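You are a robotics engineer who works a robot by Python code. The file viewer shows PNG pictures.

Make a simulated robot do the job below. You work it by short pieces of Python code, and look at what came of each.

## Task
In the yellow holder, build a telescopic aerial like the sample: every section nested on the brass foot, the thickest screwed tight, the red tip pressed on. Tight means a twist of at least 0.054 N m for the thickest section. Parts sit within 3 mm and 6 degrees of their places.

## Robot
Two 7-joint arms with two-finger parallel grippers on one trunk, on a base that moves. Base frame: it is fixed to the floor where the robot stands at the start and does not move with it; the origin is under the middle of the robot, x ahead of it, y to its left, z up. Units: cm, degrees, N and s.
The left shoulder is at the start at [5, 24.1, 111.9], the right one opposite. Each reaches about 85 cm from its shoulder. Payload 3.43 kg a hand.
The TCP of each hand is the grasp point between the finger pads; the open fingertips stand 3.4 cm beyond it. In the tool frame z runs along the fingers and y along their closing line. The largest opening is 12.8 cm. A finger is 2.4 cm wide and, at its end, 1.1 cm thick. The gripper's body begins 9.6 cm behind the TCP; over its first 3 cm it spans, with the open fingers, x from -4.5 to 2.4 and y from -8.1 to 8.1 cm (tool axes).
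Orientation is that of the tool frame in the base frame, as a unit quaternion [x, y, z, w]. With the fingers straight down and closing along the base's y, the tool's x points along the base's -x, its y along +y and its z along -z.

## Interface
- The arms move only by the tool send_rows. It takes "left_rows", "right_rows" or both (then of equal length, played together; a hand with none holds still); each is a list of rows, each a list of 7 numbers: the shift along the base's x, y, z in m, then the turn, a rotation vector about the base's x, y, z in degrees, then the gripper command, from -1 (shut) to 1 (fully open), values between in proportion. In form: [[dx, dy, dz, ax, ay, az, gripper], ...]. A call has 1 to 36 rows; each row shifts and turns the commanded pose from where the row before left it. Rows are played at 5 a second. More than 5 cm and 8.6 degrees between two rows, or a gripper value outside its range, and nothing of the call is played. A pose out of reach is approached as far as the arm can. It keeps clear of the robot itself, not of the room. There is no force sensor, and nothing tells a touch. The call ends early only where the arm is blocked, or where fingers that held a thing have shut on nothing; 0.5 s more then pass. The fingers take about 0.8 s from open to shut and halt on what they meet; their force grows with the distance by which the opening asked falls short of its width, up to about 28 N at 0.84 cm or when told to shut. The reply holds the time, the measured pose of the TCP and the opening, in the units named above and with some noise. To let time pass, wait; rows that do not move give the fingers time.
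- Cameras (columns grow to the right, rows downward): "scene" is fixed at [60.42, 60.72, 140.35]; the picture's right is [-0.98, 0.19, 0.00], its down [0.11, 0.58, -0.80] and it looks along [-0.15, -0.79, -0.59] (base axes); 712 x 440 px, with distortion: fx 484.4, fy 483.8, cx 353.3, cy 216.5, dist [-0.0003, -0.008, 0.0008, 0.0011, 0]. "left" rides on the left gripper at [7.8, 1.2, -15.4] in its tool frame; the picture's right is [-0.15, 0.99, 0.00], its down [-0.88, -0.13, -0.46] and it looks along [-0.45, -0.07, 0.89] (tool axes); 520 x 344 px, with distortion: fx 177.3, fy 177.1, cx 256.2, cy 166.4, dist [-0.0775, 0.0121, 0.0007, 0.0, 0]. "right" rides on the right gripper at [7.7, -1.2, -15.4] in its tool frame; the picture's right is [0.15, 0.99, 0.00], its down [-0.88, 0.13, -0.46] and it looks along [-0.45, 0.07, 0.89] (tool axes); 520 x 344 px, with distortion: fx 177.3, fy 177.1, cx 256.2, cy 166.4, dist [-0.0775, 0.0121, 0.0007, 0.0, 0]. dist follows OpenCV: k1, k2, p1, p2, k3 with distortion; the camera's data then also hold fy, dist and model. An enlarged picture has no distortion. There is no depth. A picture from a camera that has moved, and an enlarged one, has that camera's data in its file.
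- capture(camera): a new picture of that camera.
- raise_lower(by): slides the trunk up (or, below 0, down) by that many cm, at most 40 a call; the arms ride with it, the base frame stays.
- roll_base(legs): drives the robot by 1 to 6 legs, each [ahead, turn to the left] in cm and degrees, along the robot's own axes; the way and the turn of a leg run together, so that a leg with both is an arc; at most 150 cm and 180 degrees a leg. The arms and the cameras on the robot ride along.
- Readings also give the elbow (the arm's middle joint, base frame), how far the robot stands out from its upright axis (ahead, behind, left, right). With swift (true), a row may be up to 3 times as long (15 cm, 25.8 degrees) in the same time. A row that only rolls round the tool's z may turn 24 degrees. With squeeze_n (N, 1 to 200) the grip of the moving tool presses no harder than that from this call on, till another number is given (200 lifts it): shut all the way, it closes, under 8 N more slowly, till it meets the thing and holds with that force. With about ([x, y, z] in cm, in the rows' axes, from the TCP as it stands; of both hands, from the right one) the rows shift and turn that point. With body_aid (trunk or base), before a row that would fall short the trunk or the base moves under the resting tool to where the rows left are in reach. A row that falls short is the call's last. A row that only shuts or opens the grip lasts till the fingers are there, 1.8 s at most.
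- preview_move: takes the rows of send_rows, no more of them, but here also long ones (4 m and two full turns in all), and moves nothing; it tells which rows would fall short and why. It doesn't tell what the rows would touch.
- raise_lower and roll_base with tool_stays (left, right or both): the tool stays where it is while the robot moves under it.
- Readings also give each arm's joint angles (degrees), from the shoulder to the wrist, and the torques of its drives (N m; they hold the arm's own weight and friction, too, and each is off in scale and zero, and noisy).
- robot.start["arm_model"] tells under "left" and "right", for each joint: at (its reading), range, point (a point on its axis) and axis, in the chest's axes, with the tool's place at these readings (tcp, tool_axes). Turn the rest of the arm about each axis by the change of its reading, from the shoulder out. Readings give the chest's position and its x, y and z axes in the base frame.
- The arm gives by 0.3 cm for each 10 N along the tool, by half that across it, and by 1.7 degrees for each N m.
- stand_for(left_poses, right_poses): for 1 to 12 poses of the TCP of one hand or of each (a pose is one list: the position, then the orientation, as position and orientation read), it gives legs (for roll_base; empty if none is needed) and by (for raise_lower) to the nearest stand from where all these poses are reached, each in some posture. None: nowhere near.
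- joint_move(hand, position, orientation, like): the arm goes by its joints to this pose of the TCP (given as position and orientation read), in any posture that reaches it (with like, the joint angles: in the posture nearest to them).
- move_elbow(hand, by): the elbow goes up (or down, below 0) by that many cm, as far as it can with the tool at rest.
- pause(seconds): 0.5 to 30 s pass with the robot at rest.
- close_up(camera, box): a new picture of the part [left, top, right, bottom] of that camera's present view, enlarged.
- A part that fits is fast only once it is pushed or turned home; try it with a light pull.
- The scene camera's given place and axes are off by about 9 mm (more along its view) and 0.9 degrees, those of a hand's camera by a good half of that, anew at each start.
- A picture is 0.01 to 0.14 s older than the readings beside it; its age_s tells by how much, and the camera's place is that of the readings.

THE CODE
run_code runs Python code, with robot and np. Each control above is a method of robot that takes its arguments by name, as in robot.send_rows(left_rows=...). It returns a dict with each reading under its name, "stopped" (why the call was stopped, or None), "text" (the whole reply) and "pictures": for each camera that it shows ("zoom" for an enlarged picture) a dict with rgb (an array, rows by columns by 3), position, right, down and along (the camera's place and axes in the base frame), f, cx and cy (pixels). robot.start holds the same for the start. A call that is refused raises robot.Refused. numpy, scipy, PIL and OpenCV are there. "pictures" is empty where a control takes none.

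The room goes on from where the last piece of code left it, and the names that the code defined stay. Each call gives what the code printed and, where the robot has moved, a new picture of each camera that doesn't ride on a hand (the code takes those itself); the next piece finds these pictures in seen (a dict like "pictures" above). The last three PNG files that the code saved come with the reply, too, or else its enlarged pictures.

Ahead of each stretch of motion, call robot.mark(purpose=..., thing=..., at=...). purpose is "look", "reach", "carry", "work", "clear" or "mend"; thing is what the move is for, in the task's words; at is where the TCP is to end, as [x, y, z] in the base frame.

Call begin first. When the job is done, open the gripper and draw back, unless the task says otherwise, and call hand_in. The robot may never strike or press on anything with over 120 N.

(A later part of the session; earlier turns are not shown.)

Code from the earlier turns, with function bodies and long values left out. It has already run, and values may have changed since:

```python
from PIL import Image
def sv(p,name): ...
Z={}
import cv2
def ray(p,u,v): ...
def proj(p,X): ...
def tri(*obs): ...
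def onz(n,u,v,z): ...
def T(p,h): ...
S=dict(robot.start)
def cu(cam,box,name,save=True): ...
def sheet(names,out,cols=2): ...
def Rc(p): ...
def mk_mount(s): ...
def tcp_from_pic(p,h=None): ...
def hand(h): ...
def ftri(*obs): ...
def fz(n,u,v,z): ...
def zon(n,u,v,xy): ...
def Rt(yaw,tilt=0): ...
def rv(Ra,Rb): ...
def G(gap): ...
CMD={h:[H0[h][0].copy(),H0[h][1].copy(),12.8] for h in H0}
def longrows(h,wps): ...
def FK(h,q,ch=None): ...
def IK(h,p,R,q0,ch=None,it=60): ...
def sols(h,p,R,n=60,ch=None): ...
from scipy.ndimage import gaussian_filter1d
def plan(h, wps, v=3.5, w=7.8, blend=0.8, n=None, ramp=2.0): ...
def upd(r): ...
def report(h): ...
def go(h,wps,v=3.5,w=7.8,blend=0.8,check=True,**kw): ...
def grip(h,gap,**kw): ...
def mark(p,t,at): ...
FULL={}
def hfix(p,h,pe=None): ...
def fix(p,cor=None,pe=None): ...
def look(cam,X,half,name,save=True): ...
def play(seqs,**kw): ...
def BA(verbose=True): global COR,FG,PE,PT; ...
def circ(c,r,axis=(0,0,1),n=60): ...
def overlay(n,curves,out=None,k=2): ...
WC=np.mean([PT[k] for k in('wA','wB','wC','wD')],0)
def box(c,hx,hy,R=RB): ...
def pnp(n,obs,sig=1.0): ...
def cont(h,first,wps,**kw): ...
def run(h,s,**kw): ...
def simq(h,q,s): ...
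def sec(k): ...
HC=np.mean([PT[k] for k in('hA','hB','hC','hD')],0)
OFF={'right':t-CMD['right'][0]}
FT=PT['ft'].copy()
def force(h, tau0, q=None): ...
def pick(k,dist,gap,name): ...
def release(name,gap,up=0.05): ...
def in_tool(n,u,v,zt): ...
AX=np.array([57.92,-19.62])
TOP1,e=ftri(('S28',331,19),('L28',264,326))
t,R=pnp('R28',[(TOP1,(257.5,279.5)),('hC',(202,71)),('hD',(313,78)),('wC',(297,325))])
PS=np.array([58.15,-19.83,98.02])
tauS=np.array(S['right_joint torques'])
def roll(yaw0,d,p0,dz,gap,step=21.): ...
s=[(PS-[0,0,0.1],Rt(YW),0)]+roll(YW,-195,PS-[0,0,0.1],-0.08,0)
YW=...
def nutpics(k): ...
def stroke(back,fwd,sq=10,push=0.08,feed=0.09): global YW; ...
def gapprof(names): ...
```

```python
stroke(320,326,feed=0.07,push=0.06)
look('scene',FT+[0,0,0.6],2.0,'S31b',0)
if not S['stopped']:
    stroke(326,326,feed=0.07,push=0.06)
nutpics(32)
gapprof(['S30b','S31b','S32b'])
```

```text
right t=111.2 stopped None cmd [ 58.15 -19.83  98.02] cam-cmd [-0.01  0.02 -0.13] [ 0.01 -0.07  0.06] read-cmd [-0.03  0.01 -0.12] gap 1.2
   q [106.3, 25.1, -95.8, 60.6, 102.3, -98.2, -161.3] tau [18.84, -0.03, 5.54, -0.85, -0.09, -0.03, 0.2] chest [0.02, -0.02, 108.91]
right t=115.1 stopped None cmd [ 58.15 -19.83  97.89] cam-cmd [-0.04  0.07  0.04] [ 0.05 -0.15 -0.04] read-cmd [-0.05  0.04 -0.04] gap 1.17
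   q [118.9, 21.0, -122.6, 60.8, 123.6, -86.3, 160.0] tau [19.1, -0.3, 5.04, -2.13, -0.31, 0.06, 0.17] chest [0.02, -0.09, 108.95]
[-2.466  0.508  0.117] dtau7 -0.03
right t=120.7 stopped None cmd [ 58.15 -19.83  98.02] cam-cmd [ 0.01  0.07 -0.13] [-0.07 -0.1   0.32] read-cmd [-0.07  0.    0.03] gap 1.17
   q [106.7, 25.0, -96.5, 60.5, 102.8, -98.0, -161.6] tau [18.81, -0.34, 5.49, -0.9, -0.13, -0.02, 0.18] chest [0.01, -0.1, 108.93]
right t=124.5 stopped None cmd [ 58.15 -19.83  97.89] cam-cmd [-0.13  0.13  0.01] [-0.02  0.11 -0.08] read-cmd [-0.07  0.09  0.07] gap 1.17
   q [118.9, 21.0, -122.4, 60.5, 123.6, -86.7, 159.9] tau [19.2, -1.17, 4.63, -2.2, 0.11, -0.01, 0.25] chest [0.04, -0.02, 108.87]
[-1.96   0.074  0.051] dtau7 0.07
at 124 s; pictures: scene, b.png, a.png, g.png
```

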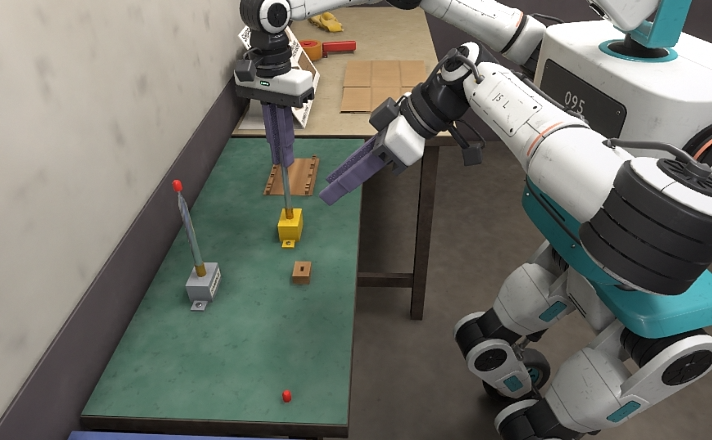

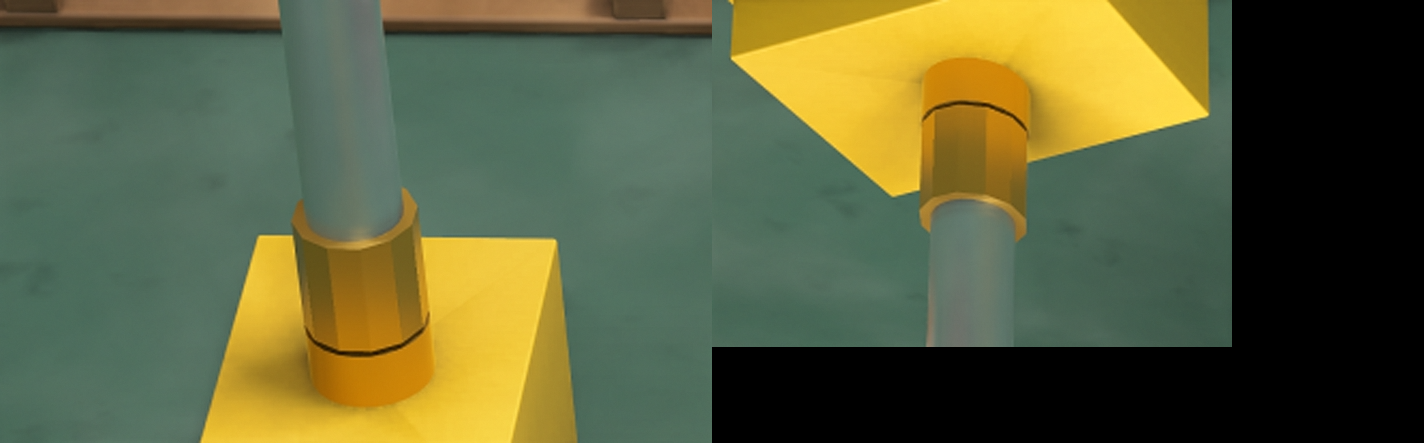

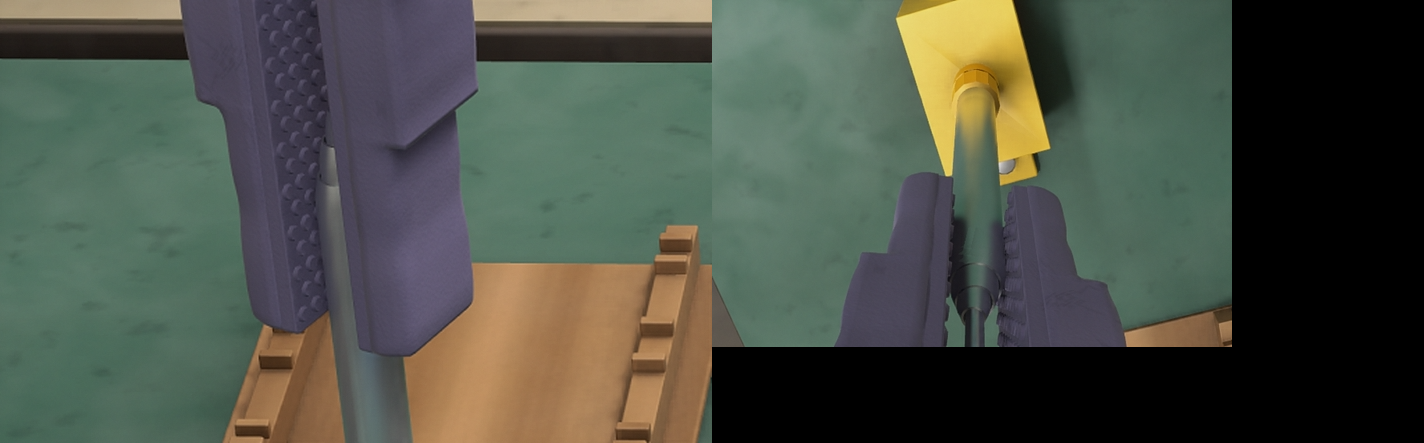

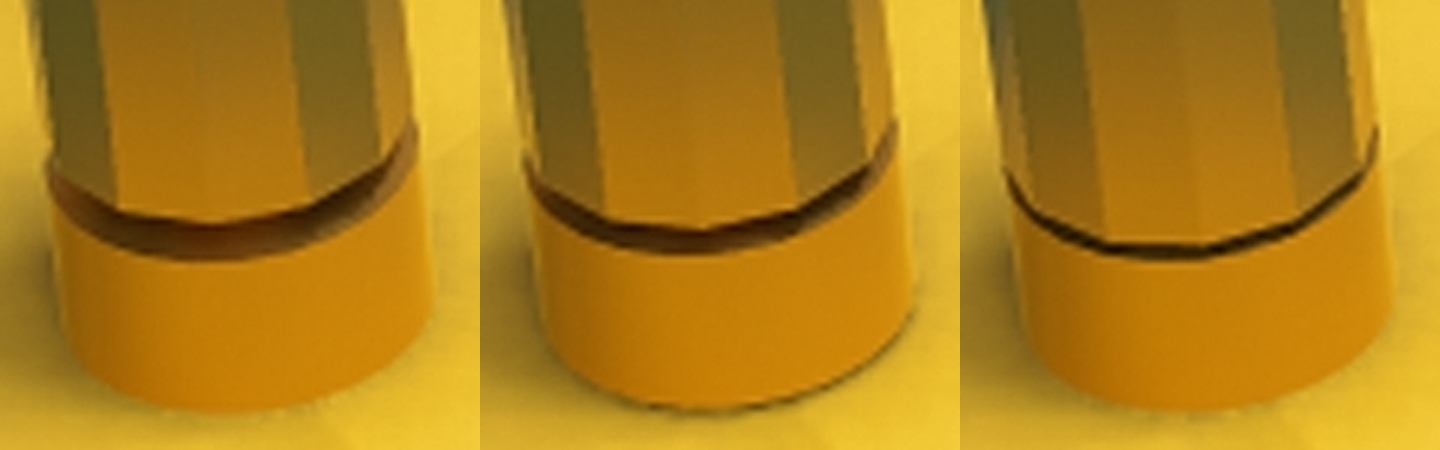

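```python
from scipy.ndimage import map_coordinates
def facet(n):
    p=fix(n);im=np.asarray(p['rgb']).astype(float);best=[]
    zs=np.linspace(83.3,84.2,25)
    def samp(X):
        uv=proj(p,X.reshape(-1,3));return np.stack([map_coordinates(im[...,c],[uv[:,1],uv[:,0]],order=1) for c in range(3)],-1).reshape(X.shape)
    c=np.array([57.96,-19.66]);v=p['position'][:2]-c;a0=np.arctan2(v[1],v[0]);side=np.array([-np.sin(a0),np.cos(a0)])
    ss=np.linspace(-1,1,401);X=np.array([[[*(c+side*s),z] for s in ss] for z in zs]);g=np.linalg.norm(gaussian_filter1d(samp(X).mean(0),2,axis=0,order=1),axis=1)
    l=ss[np.argmax(g*(ss<-0.7))];r=ss[np.argmax(g*(ss>0.7))];c=c+side*(l+r)/2
    an=np.degrees(a0)+np.arange(-60,60,0.25);X=np.array([[[c[0]+0.8*np.cos(a),c[1]+0.8*np.sin(a),z] for a in np.radians(an)] for z in zs])
    g=np.linalg.norm(gaussian_filter1d(samp(X).mean(0),3,axis=0,order=1),axis=1);f=g.reshape(4,-1).sum(0)
    return round(float(an[np.argmax(f)]%30),1)
print([(facet('S%db'%k)) for k in(28,29,30,31,32)],[(facet('L%db'%k)) for k in(28,29,30,32)])
stroke(326,260,feed=0.06,push=0.08)
nutpics(33);print(facet('S33b'),facet('L33b'),'free would be',(facet('S32b')-260)%30)
gapprof(['S32b','S33b'])
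```

```text
[14.3, 4.6, 20.3, 23.3, 29.3] [14.9, 0.2, 21.4, 28.7]
right t=130.4 stopped None cmd [ 58.15 -19.83  98.02] cam-cmd [-0.12 -0.01  0.02] [0.23 0.05 0.1 ] read-cmd [-0.17  0.    0.  ] gap 1.17
   q [106.2, 25.2, -95.4, 60.7, 102.1, -98.4, -161.4] tau [18.77, -0.06, 5.7, -0.81, -0.12, -0.03, 0.22] chest [0.04, -0.02, 108.89]
right t=133.6 stopped None cmd [ 58.15 -19.83  97.88] cam-cmd [-0.21  0.05  0.13] [ 0.14  0.07 -0.15] read-cmd [-0.04  0.04  0.2 ] gap 1.17
   q [115.4, 22.9, -114.4, 60.6, 117.0, -90.0, 95.9] tau [19.26, -0.68, 4.91, -1.73, -0.03, 0.01, 0.23] chest [0.04, -0.02, 108.86]
[-1.446  0.168 -0.084] dtau7 0.010000000000000009
10.3 5.4 free would be 9.300000000000011
at 134 s; pictures: scene, b.png, a.png, g.png
```

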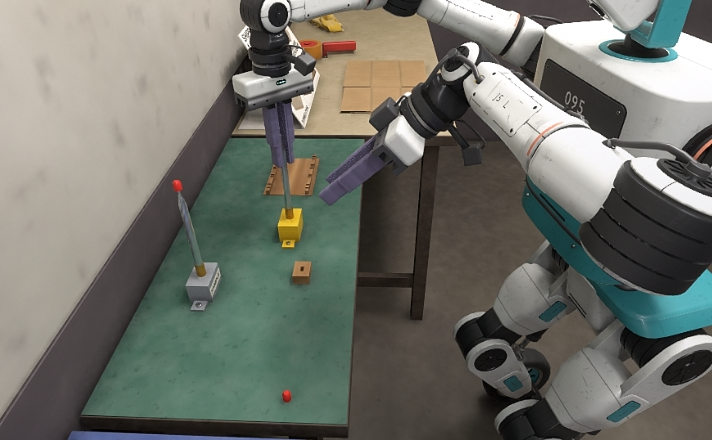

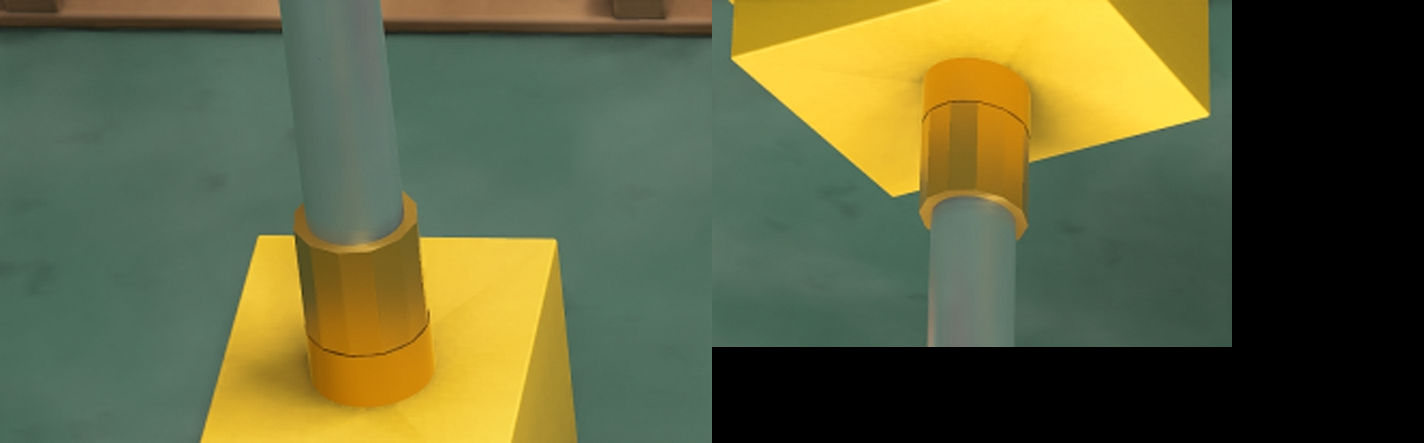

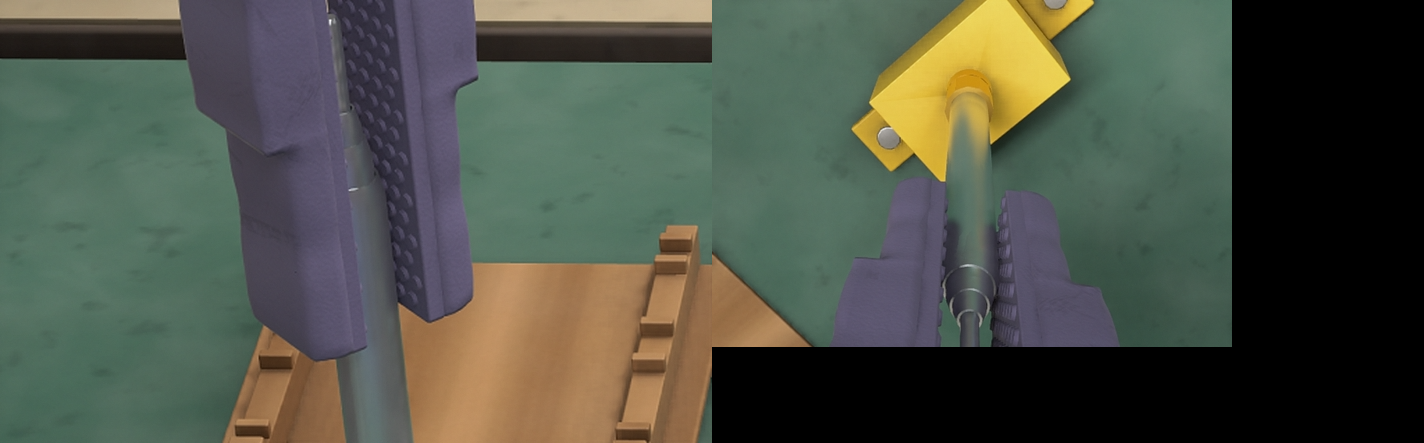

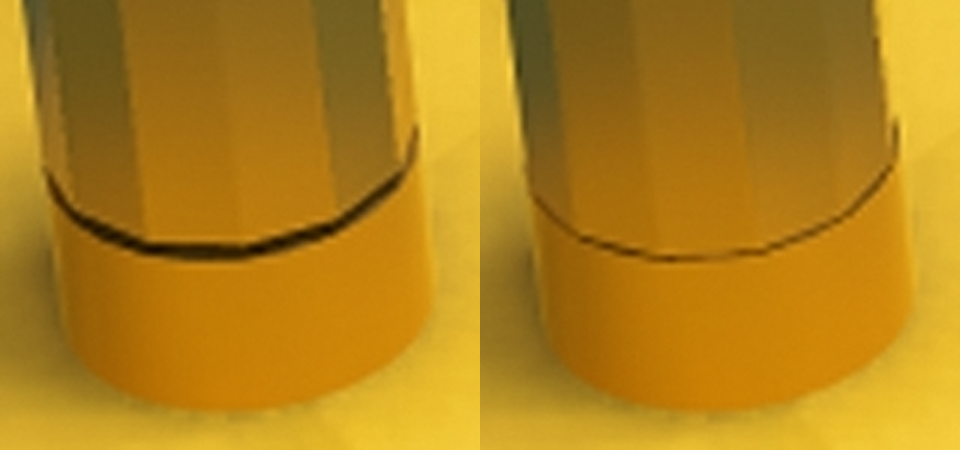

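```python
KK=[33]
def fac():
    KK[0]+=1;k=KK[0];look('scene',FT+[0,0,0.6],2.0,'S%db'%k,0);look('left',FT+[0,0,0],2.2,'L%db'%k,0);return facet('S%db'%k),facet('L%db'%k)
def turn(d,**kw):
    global YW
    mark('work','thickest section',CMD['right'][0])
    s=roll(YW,-d,CMD['right'][0],0,0,8);r=run('right',s,quiet=True,**kw)
    if r: YW-=d
    f=fac();print('turn',d,'facet',f,'q7',S['right_joint angles'][6],'tau',S['right_joint torques'],S['stopped']);return f
f0=facet('S33b')
for i in range(3):
    f=turn(22)[0];mv=(f0-f+3)%30-3;f0=f;print('  nut moved',mv)
    if mv<8: break
gapprof(['S%db'%k for k in range(max(33,KK[0]-2),KK[0]+1)])
```

```text
turn 22 facet (17.8, 18.7) q7 116.7 tau [19.06, -0.33, 4.9, -1.88, -0.08, 0.01, 0.24] None
  nut moved 22.5
turn 22 facet (9.6, 4.9) q7 137.9 tau [18.91, -0.3, 4.83, -1.96, -0.19, 0.09, 0.28] None
  nut moved 8.200000000000001
turn 22 facet (10.3, 6.4) q7 159.7 tau [19.3, -0.58, 4.61, -2.0, -0.16, 0.1, 0.28] None
  nut moved -0.7000000000000011
at 137 s; pictures: scene, g.png
```

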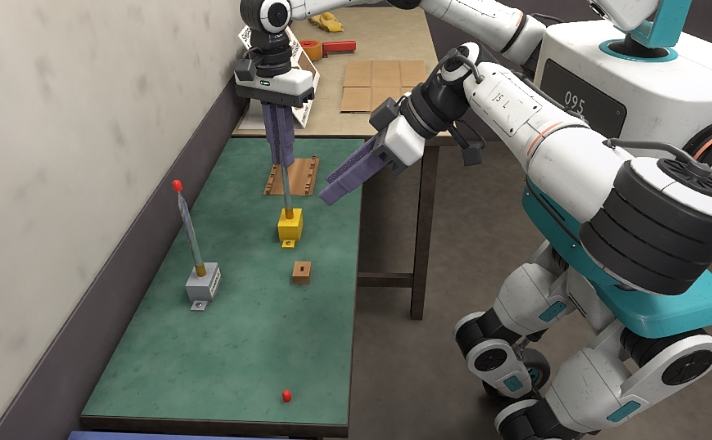

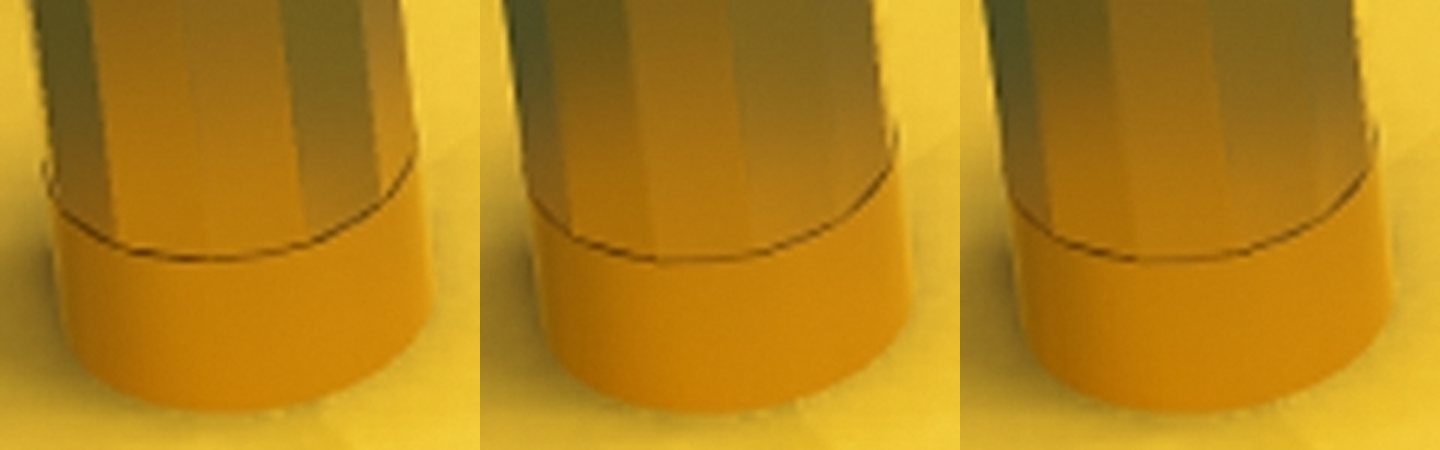

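```python
mark('work','thickest section',CMD['right'][0])
p=CMD['right'][0]
s=[(p,Rt(YW),0)]*2+roll(YW,-10,p,0,0,4)
r=run('right',s,squeeze_n=18)
if r: YW-=10
print(fac())
gapprof(['S%db'%k for k in range(KK[0]-1,KK[0]+1)])
```

```text
right t=138.8 stopped None cmd [ 58.15 -19.83  97.88] cam-cmd [-0.14  0.08  0.11] [ 0.04 -0.11  0.35] read-cmd [-0.06  0.04  0.19] gap 1.19
   q [119.2, 21.2, -122.7, 61.0, 123.8, -86.2, 169.6] tau [19.07, -0.5, 4.4, -2.18, -0.24, 0.13, 0.31] chest [0.04, -0.02, 108.9]
(9.3, 4.7)
at 139 s; pictures: scene, g.png
```

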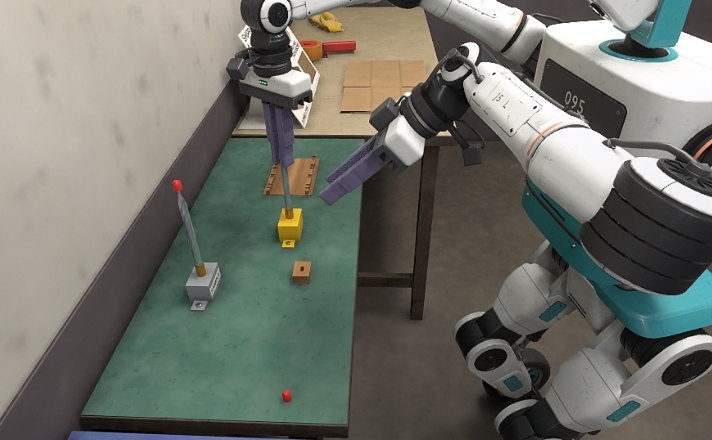

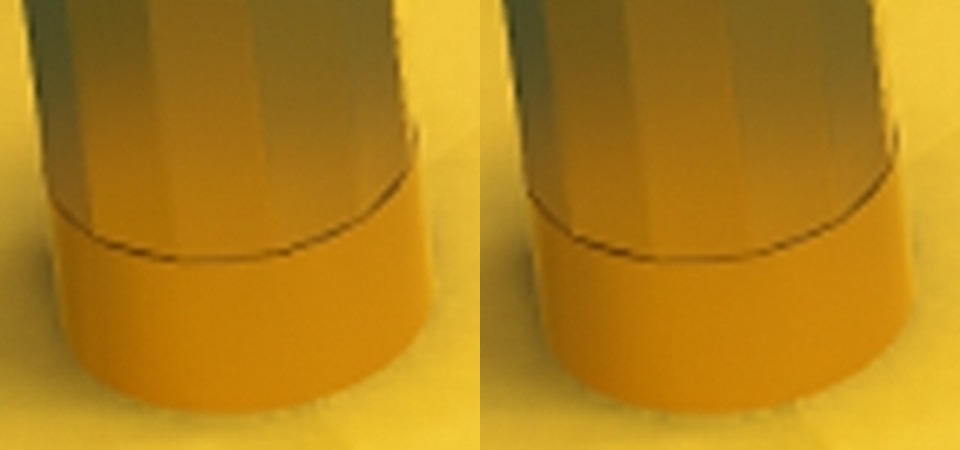

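```python
v=[]
for i in range(4):
    r=robot.pause(seconds=0.5);upd(r);v.append(r['right_joint torques'][6]);print(r['right_joint torques'],r['right_finger_gap'])
print(np.mean(v))
```

```text
[18.35, -0.78, 4.55, -2.38, -0.05, -0.11, 0.22] 1.19
[18.79, -0.37, 4.46, -2.24, -0.03, -0.04, 0.28] 1.19
[18.14, -0.69, 4.99, -2.26, -0.04, -0.05, 0.25] 1.19
[18.46, -0.6, 4.72, -2.36, -0.07, -0.02, 0.25] 1.19
0.25
at 142 s; pictures: scene
```

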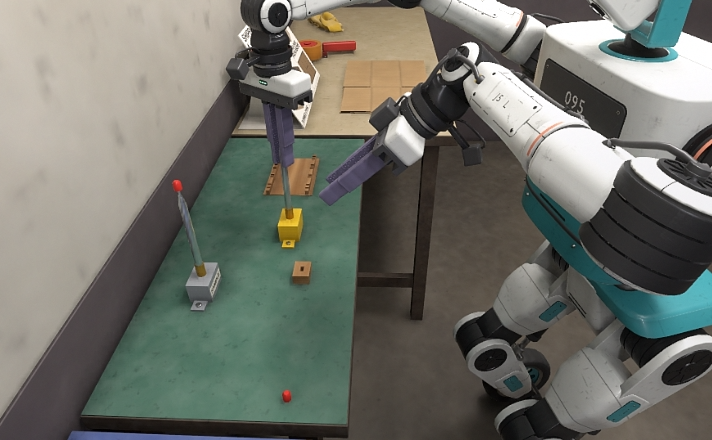

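```python
look('right',[AX[0],AX[1],91],4.5,'R40',0)
def warp_to(n,ref):
    p,q=Z[n],Z[ref];k=p['f']/q['f'];M=np.array([[k,0,p['cx']-k*q['cx']],[0,k,p['cy']-k*q['cy']]])
    return cv2.warpAffine(np.asarray(p['rgb']).astype(np.float32),M,(520,347),flags=cv2.INTER_CUBIC|cv2.WARP_INVERSE_MAP)
ims={n:warp_to(n,'R32') for n in('R29','R30','R32','R33','R40')}
for n,im in ims.items():
    ch=im[...,1]-im[...,2];out=[]
    for (x0,x1,y0,y1) in[(110,165,275,335),(375,435,295,335)]:
        a=ch[y0:y1,x0:x1];lo=a[:,:6].mean(1,keepdims=True);hi=a[:,-6:].mean(1,keepdims=True);b=gaussian_filter1d((a-lo)/(hi-lo),1,axis=1);xs=[]
        for row in b:
            i=np.argmax(row>0.5);xs.append(x0+i-1+(0.5-row[i-1])/(row[i]-row[i-1]))
        out.append(np.mean(xs))
    print(n,np.round(out,2),round(out[1]-out[0],2))
Image.fromarray(np.clip(np.concatenate([ims['R32'],ims['R40']],1),0,255).astype(np.uint8)).save('a.png')
```

```text
R29 [130.67 406.36] 275.69
R30 [132.07 405.14] 273.08
R32 [132.14 405.15] 273.01
R33 [132.26 405.62] 273.36
R40 [131.5  405.96] 274.46
at 142 s; pictures: a.png
```

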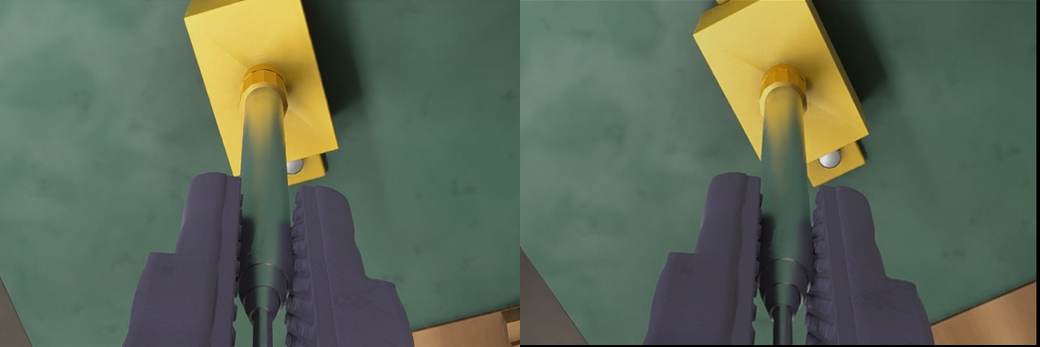

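```python
p=CMD['right'][0].copy();ex=-Rt(YW)[:,0];print(YW,ex)
rest=np.array([43,-37,105.])
mark('clear','thickest section',rest)
run('right',cont('right',[(p+[0,0,0.1],Rt(YW),4.0)]*3,[(p+ex*4.5+[0,0,1.5],Rt(YW),4.0,2.0),(rest,Rt(YW+35),4.0)]))
RT=PT['redtop'].copy();TAB=np.mean([PT[k][2] for k in('c1','c2','hBb','wDb')]);print(RT,TAB)
RR=Rt(-15,45);RQ=Rt(-38,45)
corner=np.array([1.2,0,3.4])
t,R=hfix(Z['L6'],'left');OFF['left']=t-CMD['left'][0];print(OFF)
TR=np.array([RT[0],RT[1],TAB+0.18])-RR@corner-OFF['left']*0.6
TQ=np.array([57.95,-19.55,99.9])-RQ@corner
print(robot.preview_move(left_rows=longrows('left',[(TR+[0,0,3],RR,3.4),(TR,RR,3.4),(TR+[0,0,8],RR,3.4),(TQ+[0,0,4],RQ,3.4),(TQ-[0,0,1.5],RQ,3.4)]))['text'])
mark('reach','red tip',TR)
go('left',[(TR+[-0.7,-1,5.5],RR,3.4),(TR+[0,0,2.0],RR,3.4,2.0)])
look('left',RT+[0,0,0.2],2.6,'L41');look('scene',RT+[0,0,0.6],3,'S41');look('scene',FT+[0,0,0.6],2.0,'S41b');print(facet('S41b'))
```

```text
-139.0 [-0.755 -0.656 -0.   ]
right t=144.9 stopped None cmd [ 43. -37. 105.] cam-cmd [-0.12 -0.09  0.12] [ 0.01 -0.17 -0.1 ] read-cmd [-0.29  0.05  0.15] gap 3.98
   q [142.6, 59.1, -124.3, 94.1, 115.5, -100.9, 133.7] tau [11.14, -6.26, 5.66, -1.39, -0.01, 0.04, 0.22] chest [0.03, -0.07, 109.05]
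[62.371 18.587 79.463] 77.97199197792983
{'right': array([0.051, 0.052, 0.026]), 'left': array([ 0.108, -0.066,  0.032])}
every row is in reach
left t=147.5 stopped None cmd [60.8  19.03 83.39] cam-cmd [-0.05 -0.07 -0.03] [-0.11  0.25 -0.29] read-cmd [-0.03  0.01 -0.09] gap 3.48
   q [87.6, 49.3, -103.1, 104.0, 45.5, -45.9, 60.8] tau [13.61, 0.38, 6.34, -0.18, -0.49, 0.31, 0.19] chest [-0.17, -0.02, 108.84]
11.6
at 148 s; pictures: scene, L41.png, S41.png, S41b.png
```

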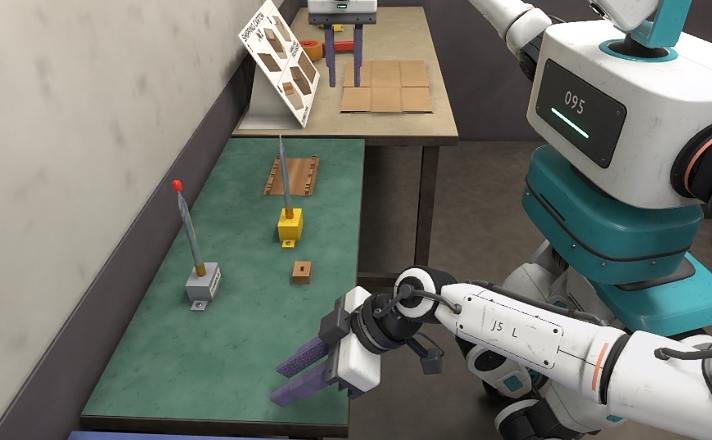

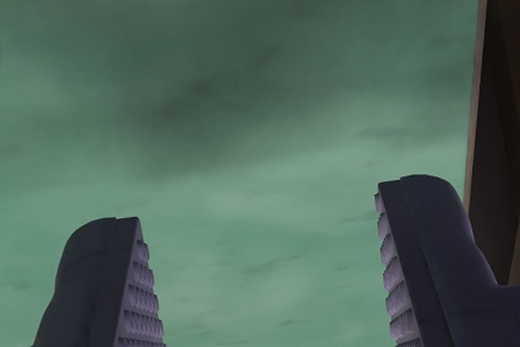

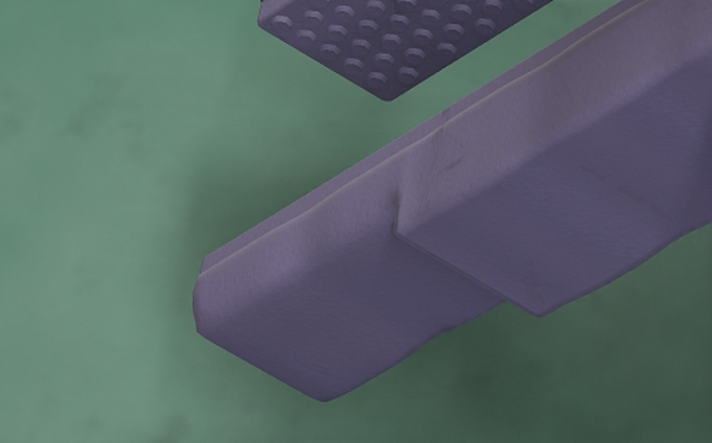

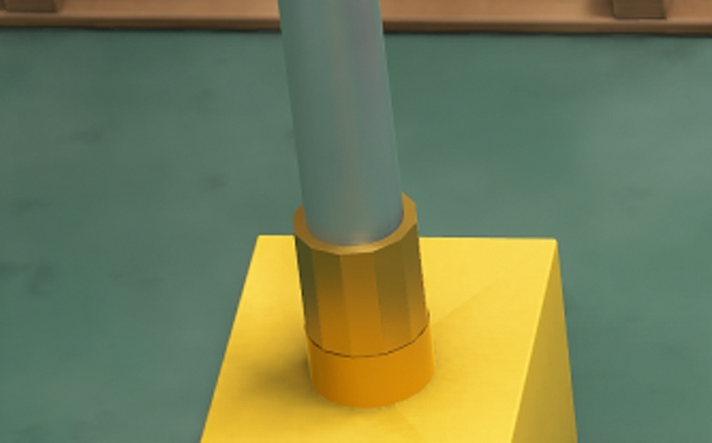

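```python
for c in('left','right','scene'):
    p=robot.capture(camera=c)['pictures'][c];p['cam']=c;FULL[c]=p
    im=np.asarray(p['rgb']).astype(np.uint8)
    Image.fromarray(cv2.resize(im,None,fx=2,fy=2,interpolation=cv2.INTER_CUBIC)).save('F_%s.png'%c)
    f=im.astype(int);m=((f[...,0]>90)&(f[...,0]>2.2*f[...,1])&(f[...,0]>2.2*f[...,2])).astype(np.uint8)
    n,lab,st,ce=cv2.connectedComponentsWithStats(m);print(c,[(ce[i].round(0).tolist(),int(st[i,4])) for i in range(1,n)])
```

```text
left [([182.0, 125.0], 143), ([458.0, 193.0], 163)]
right []
scene [([308.0, 43.0], 66), ([350.0, 41.0], 3), ([338.0, 42.0], 5), ([344.0, 47.0], 130), ([177.0, 185.0], 80)]
at 148 s; pictures: F_left.png, F_right.png, F_scene.png
```

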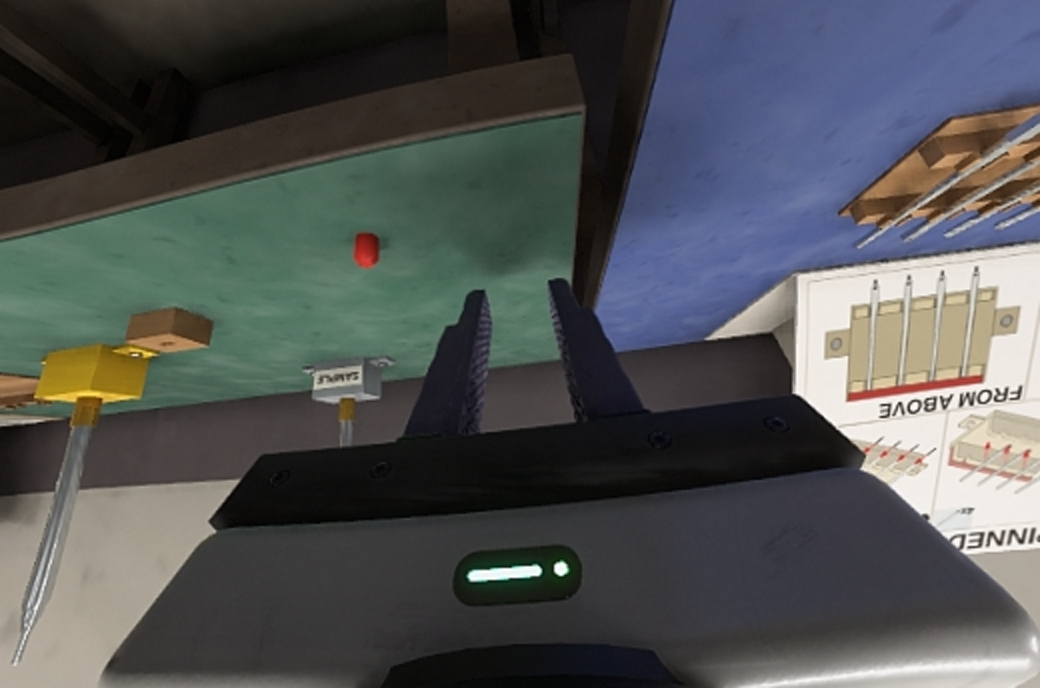

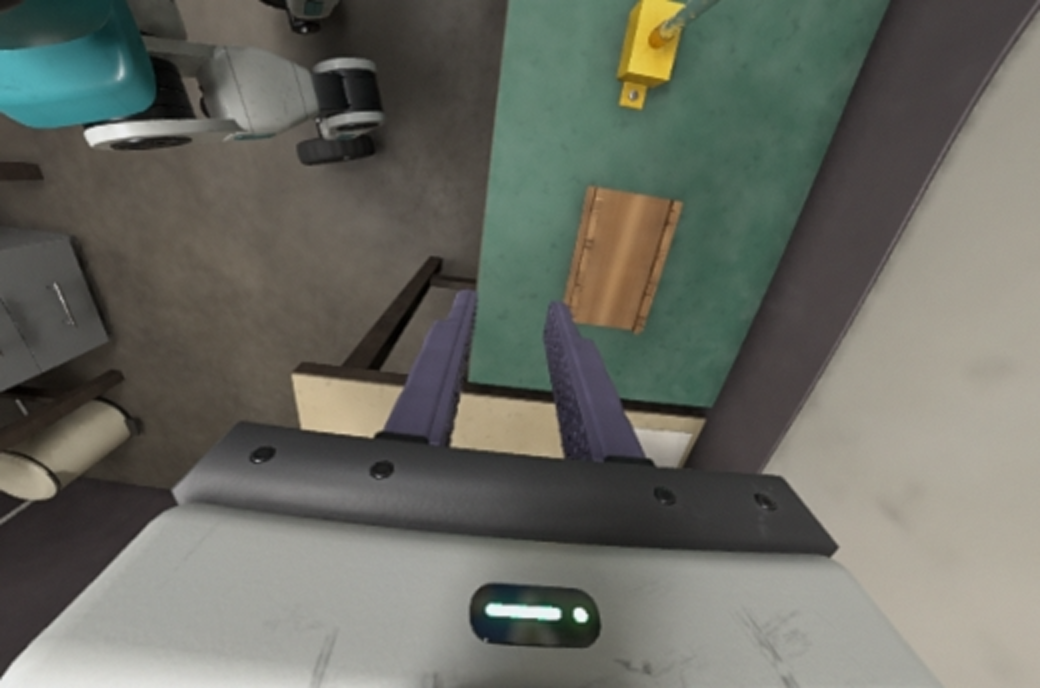

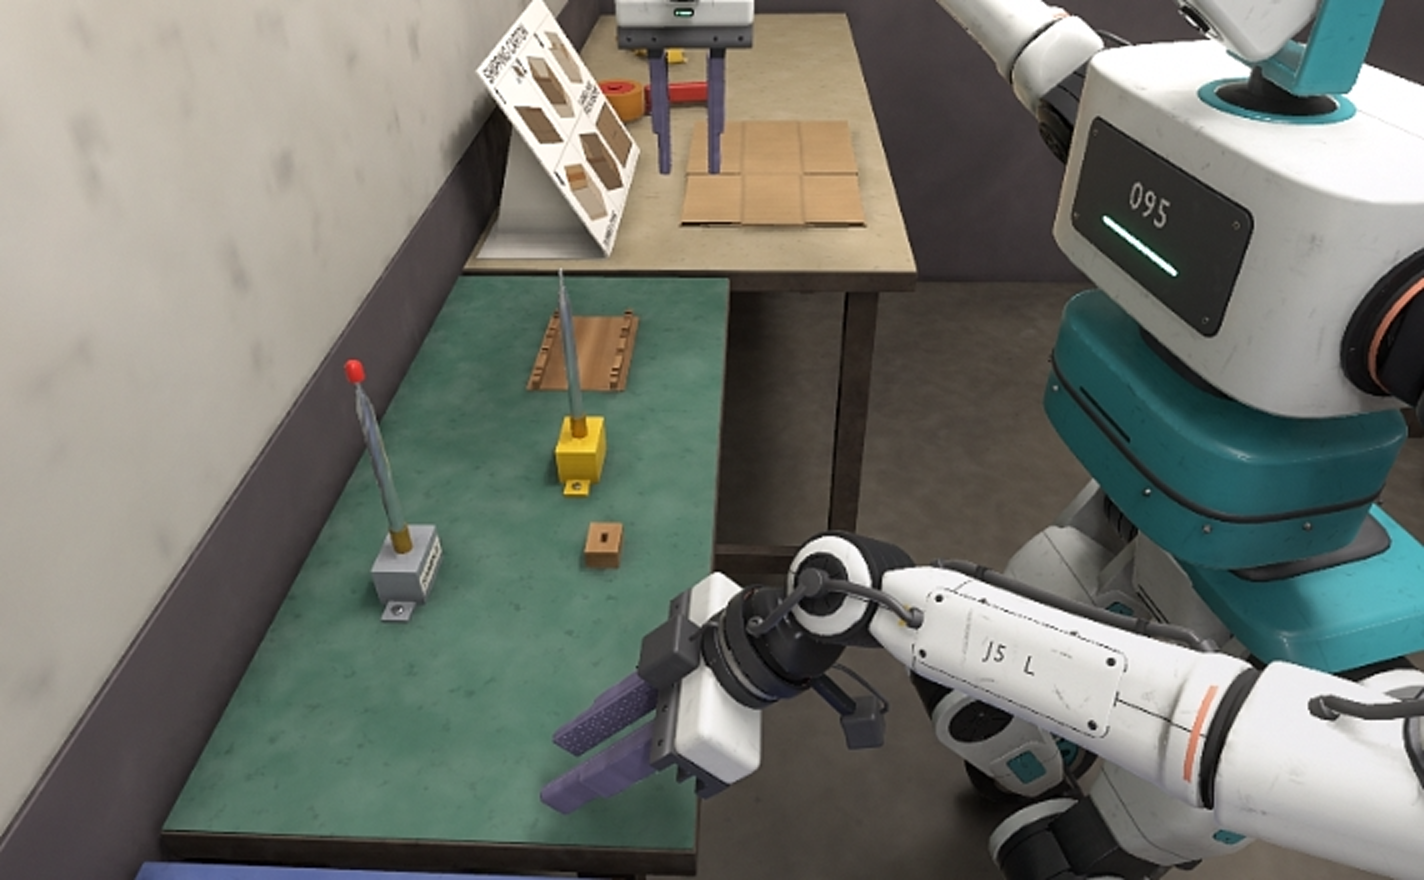

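```python
X=onz(fix(FULL['left']),182,125,TAB+0.75);print(X)
look('left',X,1.8,'L42');look('left',PT['c1'],2,'L42c');look('left',(HC+WC)/2,8,'L42h')
for k in('c1',): print(proj(fix('L42c'),PT[k]))
for k in('wA','wB','wC','wD','wDb','hB','hC','hD'): print(k,proj(fix('L42h'),PT[k]))
```

```text
[56.914 12.345 78.722]
[253.724 180.782]
wA [310.169 139.546]
wB [238.394 123.341]
wC [380.26  129.616]
wD [315.644 111.844]
wDb [325.367  71.932]
hB [ 78.332 211.164]
hC [265.524 206.988]
hD [175.009 197.854]
at 148 s; pictures: L42.png, L42c.png, L42h.png
```

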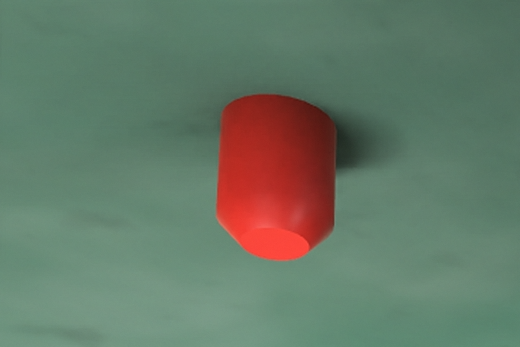

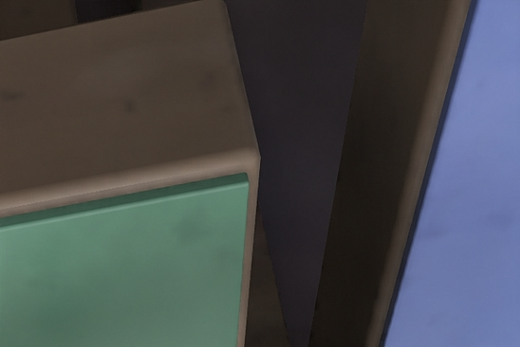

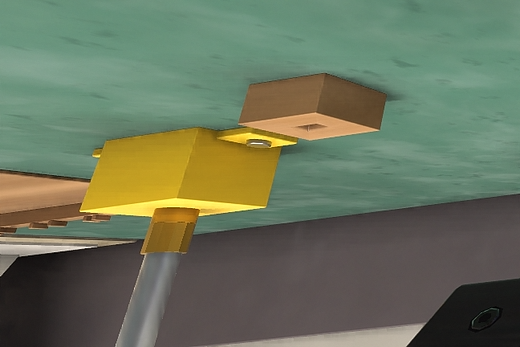

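```python
t,R=pnp('L42h',[('wA',(311,140)),('wB',(239,123)),('wC',(381,130)),('wD',(316,113)),('wDb',(326,72)),('hB',(79,211)),('hC',(267,207)),('hD',(176,198))])
print(proj(fix('L42c'),PT['c1']),(248,181))
RT=fz('L42',275,244.5,TAB+1.5);print(RT)
overlay('L42',[circ(RT-[0,0,1.5],0.6),circ(RT,0.35)])
OFF['left']=t-CMD['left'][0]
TR=np.array([RT[0],RT[1],TAB+0.18])-RR@corner-OFF['left']
mark('reach','red tip',TR)
p=CMD['left'][0]
go('left',[((p+TR+[0,0,2])/2+[0,0,0.9],RR,3.4,2.5),(TR+[0,0,1.8],RR,3.4,2.0)],blend=0.6)
look('left',RT+[0,0,0.2],2.2,'L43');look('scene',RT+[0,0,0.6],3,'S43');
```

```text
pnp L42h [-0.1 -0.2  0.2  0.6 -0.1 -0.1  0.3 -0.9  0.   0.2  0.4  0.3 -0.8  0.1
 -0.1 -0. ] true-cmd [-0.073 -0.084 -0.021] [-0.13  0.25 -0.28]
[254.784 182.216] (248, 181)
[57.072 12.348 79.472]
left t=149.3 stopped None cmd [55.64 12.84 83.23] cam-cmd [ 0.05 -0.05  0.11] [-0.06  0.08 -0.3 ] read-cmd [-0.02  0.01  0.1 ] gap 3.48
   q [85.7, 44.2, -102.2, 114.5, 36.7, -57.5, 74.3] tau [13.64, 0.57, 5.87, 0.09, -0.5, 0.14, 0.11] chest [-0.17, -0.04, 108.86]
at 149 s; pictures: scene, L42_o.png, L43.png, S43.png
```

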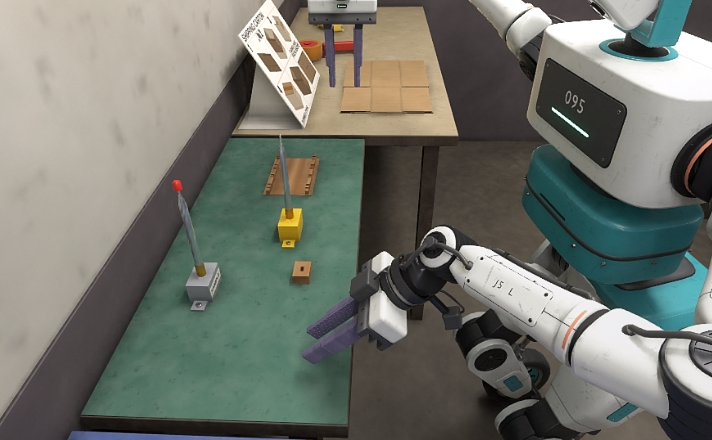

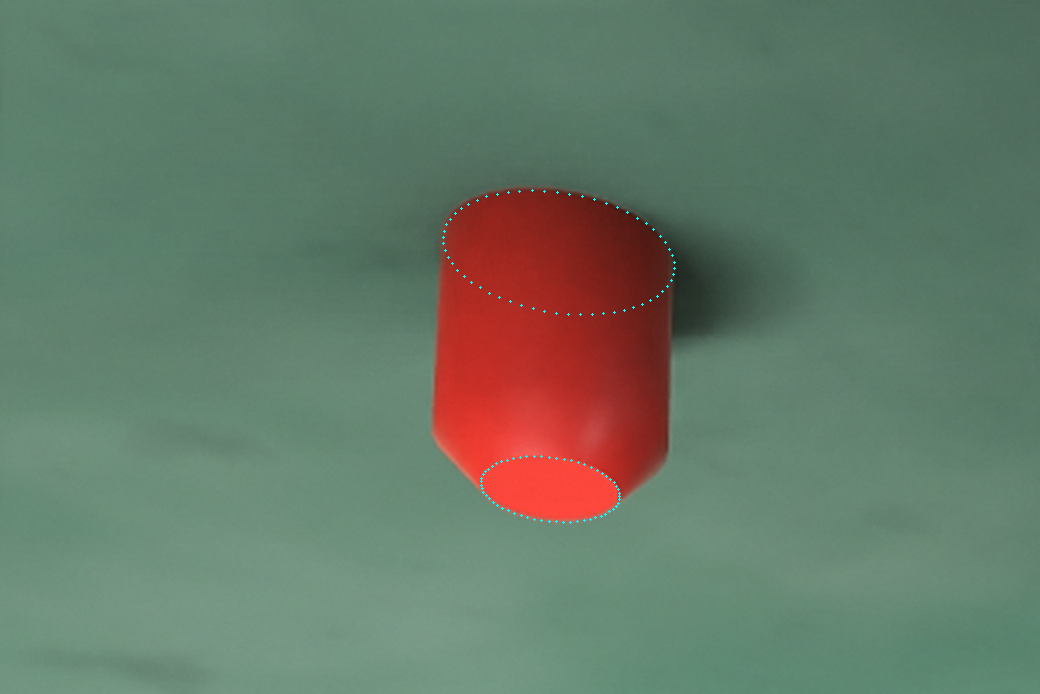

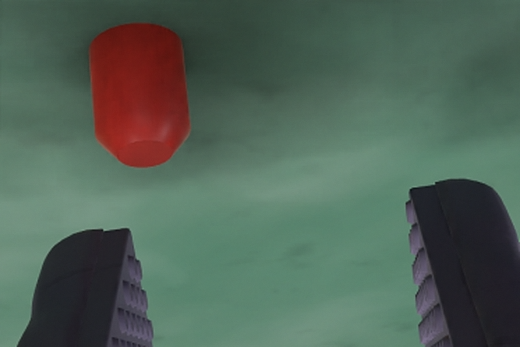

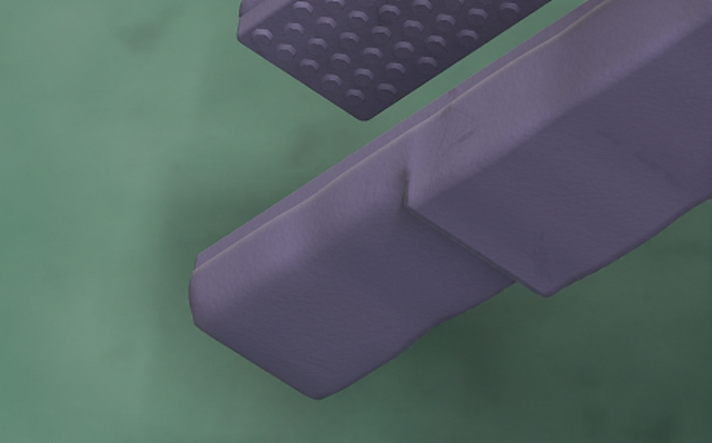

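```python
def redc(n):
    f=np.asarray(Z[n]['rgb']).astype(int);m=(f[...,0]>1.5*f[...,1])&(f[...,0]>40);ys,xs=np.nonzero(m)
    return fz(n,xs.mean(),ys.mean(),TAB+0.7),len(xs)
print(fz('L43',144,154,TAB+1.5),redc('L43'))
for i in range(2):
    r=robot.pause(seconds=1.0);upd(r)
    look('left',RT+[-0.8,-1.3,-0.3],2.6,'L44');print(S['time'],redc('L44'))
```

```text
[56.14  11.161 79.472] (array([56.022, 11.216, 78.672]), 12122)
150.3 (array([56.16 , 11.244, 78.672]), 8337)
151.3 (array([56.151, 11.243, 78.672]), 8338)
at 151 s; pictures: scene, L44.png
```

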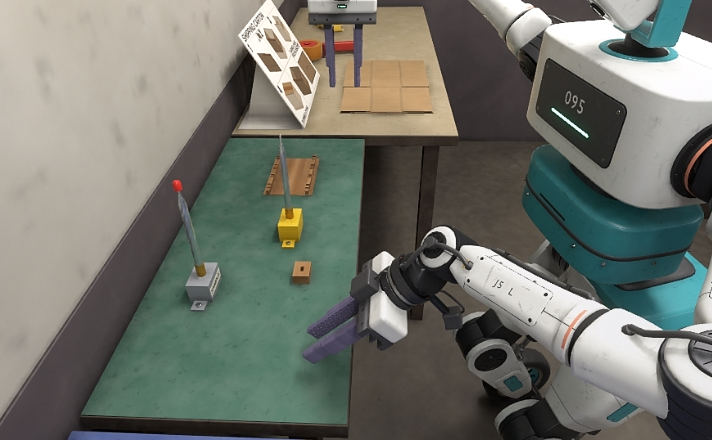

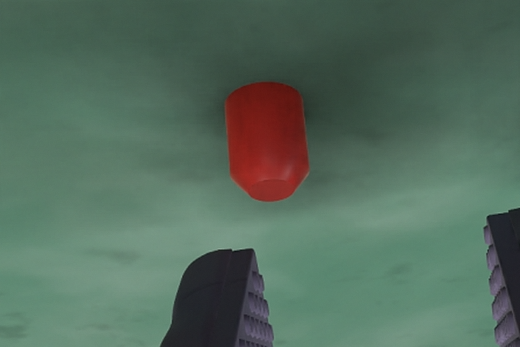

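```python
look('left',(HC+WC)/2,8,'L44h');look('left',[56.15,11.24,78.7],1.4,'L44b');look('scene',RT+[0,0,0.6],3,'S44',0)
for k in('wA','wB','wC','wD','wDb','hB','hC','hD'): print(k,proj(fix('L44h'),PT[k]))
t,R=hfix(Z['L44h'],'left');print(t-CMD['left'][0])
for sx in(1,-1): print(proj(fix('S44'),t+R@np.array([sx*1.175,-1.83,3.4])))
```

```text
wA [353.839 136.989]
wB [304.681 120.911]
wC [427.059 126.844]
wD [384.986 109.335]
wDb [388.982  69.29 ]
hB [111.808 210.008]
hC [281.379 206.177]
hD [213.445 196.253]
[ 0.055 -0.044  0.113]
[362.927 114.226]
[234.308  29.84 ]
at 151 s; pictures: L44h.png, L44b.png
```

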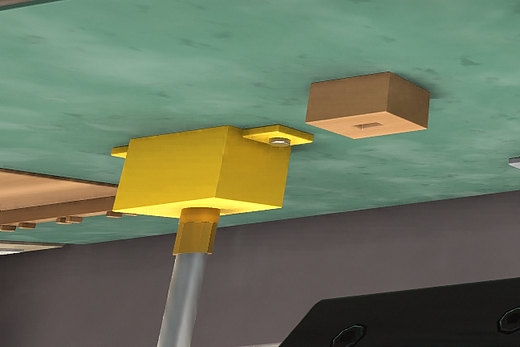

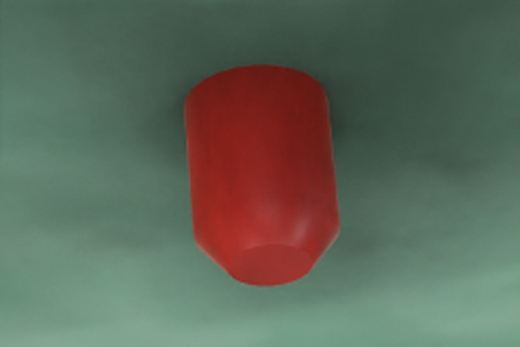

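```python
t,R=pnp('L44h',[('wA',(355,139)),('wB',(305,123)),('wC',(428,128)),('wD',(386,111)),('wDb',(389,71)),('hB',(112,211)),('hC',(283,207)),('hD',(214,197))])
for sx in(1,-1): print(proj(fix('S44'),t+R@np.array([sx*1.175,-1.83,3.4])))
RT=fz('L44b',270,265,TAB+1.5);print(RT)
overlay('L44b',[circ(RT-[0,0,1.5],0.6),circ(RT-[0,0,0.35],0.6),circ(RT,0.35)])
OFF['left']=t-CMD['left'][0]
TR=np.array([RT[0],RT[1],TAB+0.18])-RR@corner-OFF['left']
mark('reach','red tip',TR)
go('left',[(TR+[0,0,1.5],RR,3.4,0.9),(TR,RR,2.6,0.8)],blend=0.5)
look('left',RT+[0,0,-0.7],1.8,'L45');look('scene',RT+[0,0,0],3,'S45');
```

```text
pnp L44h [-0.5 -0.7  0.4 -0.6 -0.3  0.2 -0.3 -0.1  0.7 -0.2  0.6  0.3 -1.   0.3
  0.2  0.6] true-cmd [ 0.026 -0.053  0.044] [-0.09  0.1  -0.37]
[365.247 116.527]
[236.772  32.197]
[56.13  11.233 79.472]
left t=152.8 stopped None cmd [54.6  11.69 81.36] cam-cmd [-0.08 -0.12 -0.06] [-0.1   0.2   0.19] read-cmd [0.01 0.   0.08] gap 2.55
   q [82.5, 42.3, -102.4, 115.1, 32.2, -59.6, 78.0] tau [11.72, -0.14, 5.7, 0.24, -0.74, 0.12, 0.18] chest [-0.17, -0.03, 108.86]
at 153 s; pictures: scene, L44b_o.png, L45.png, S45.png
```

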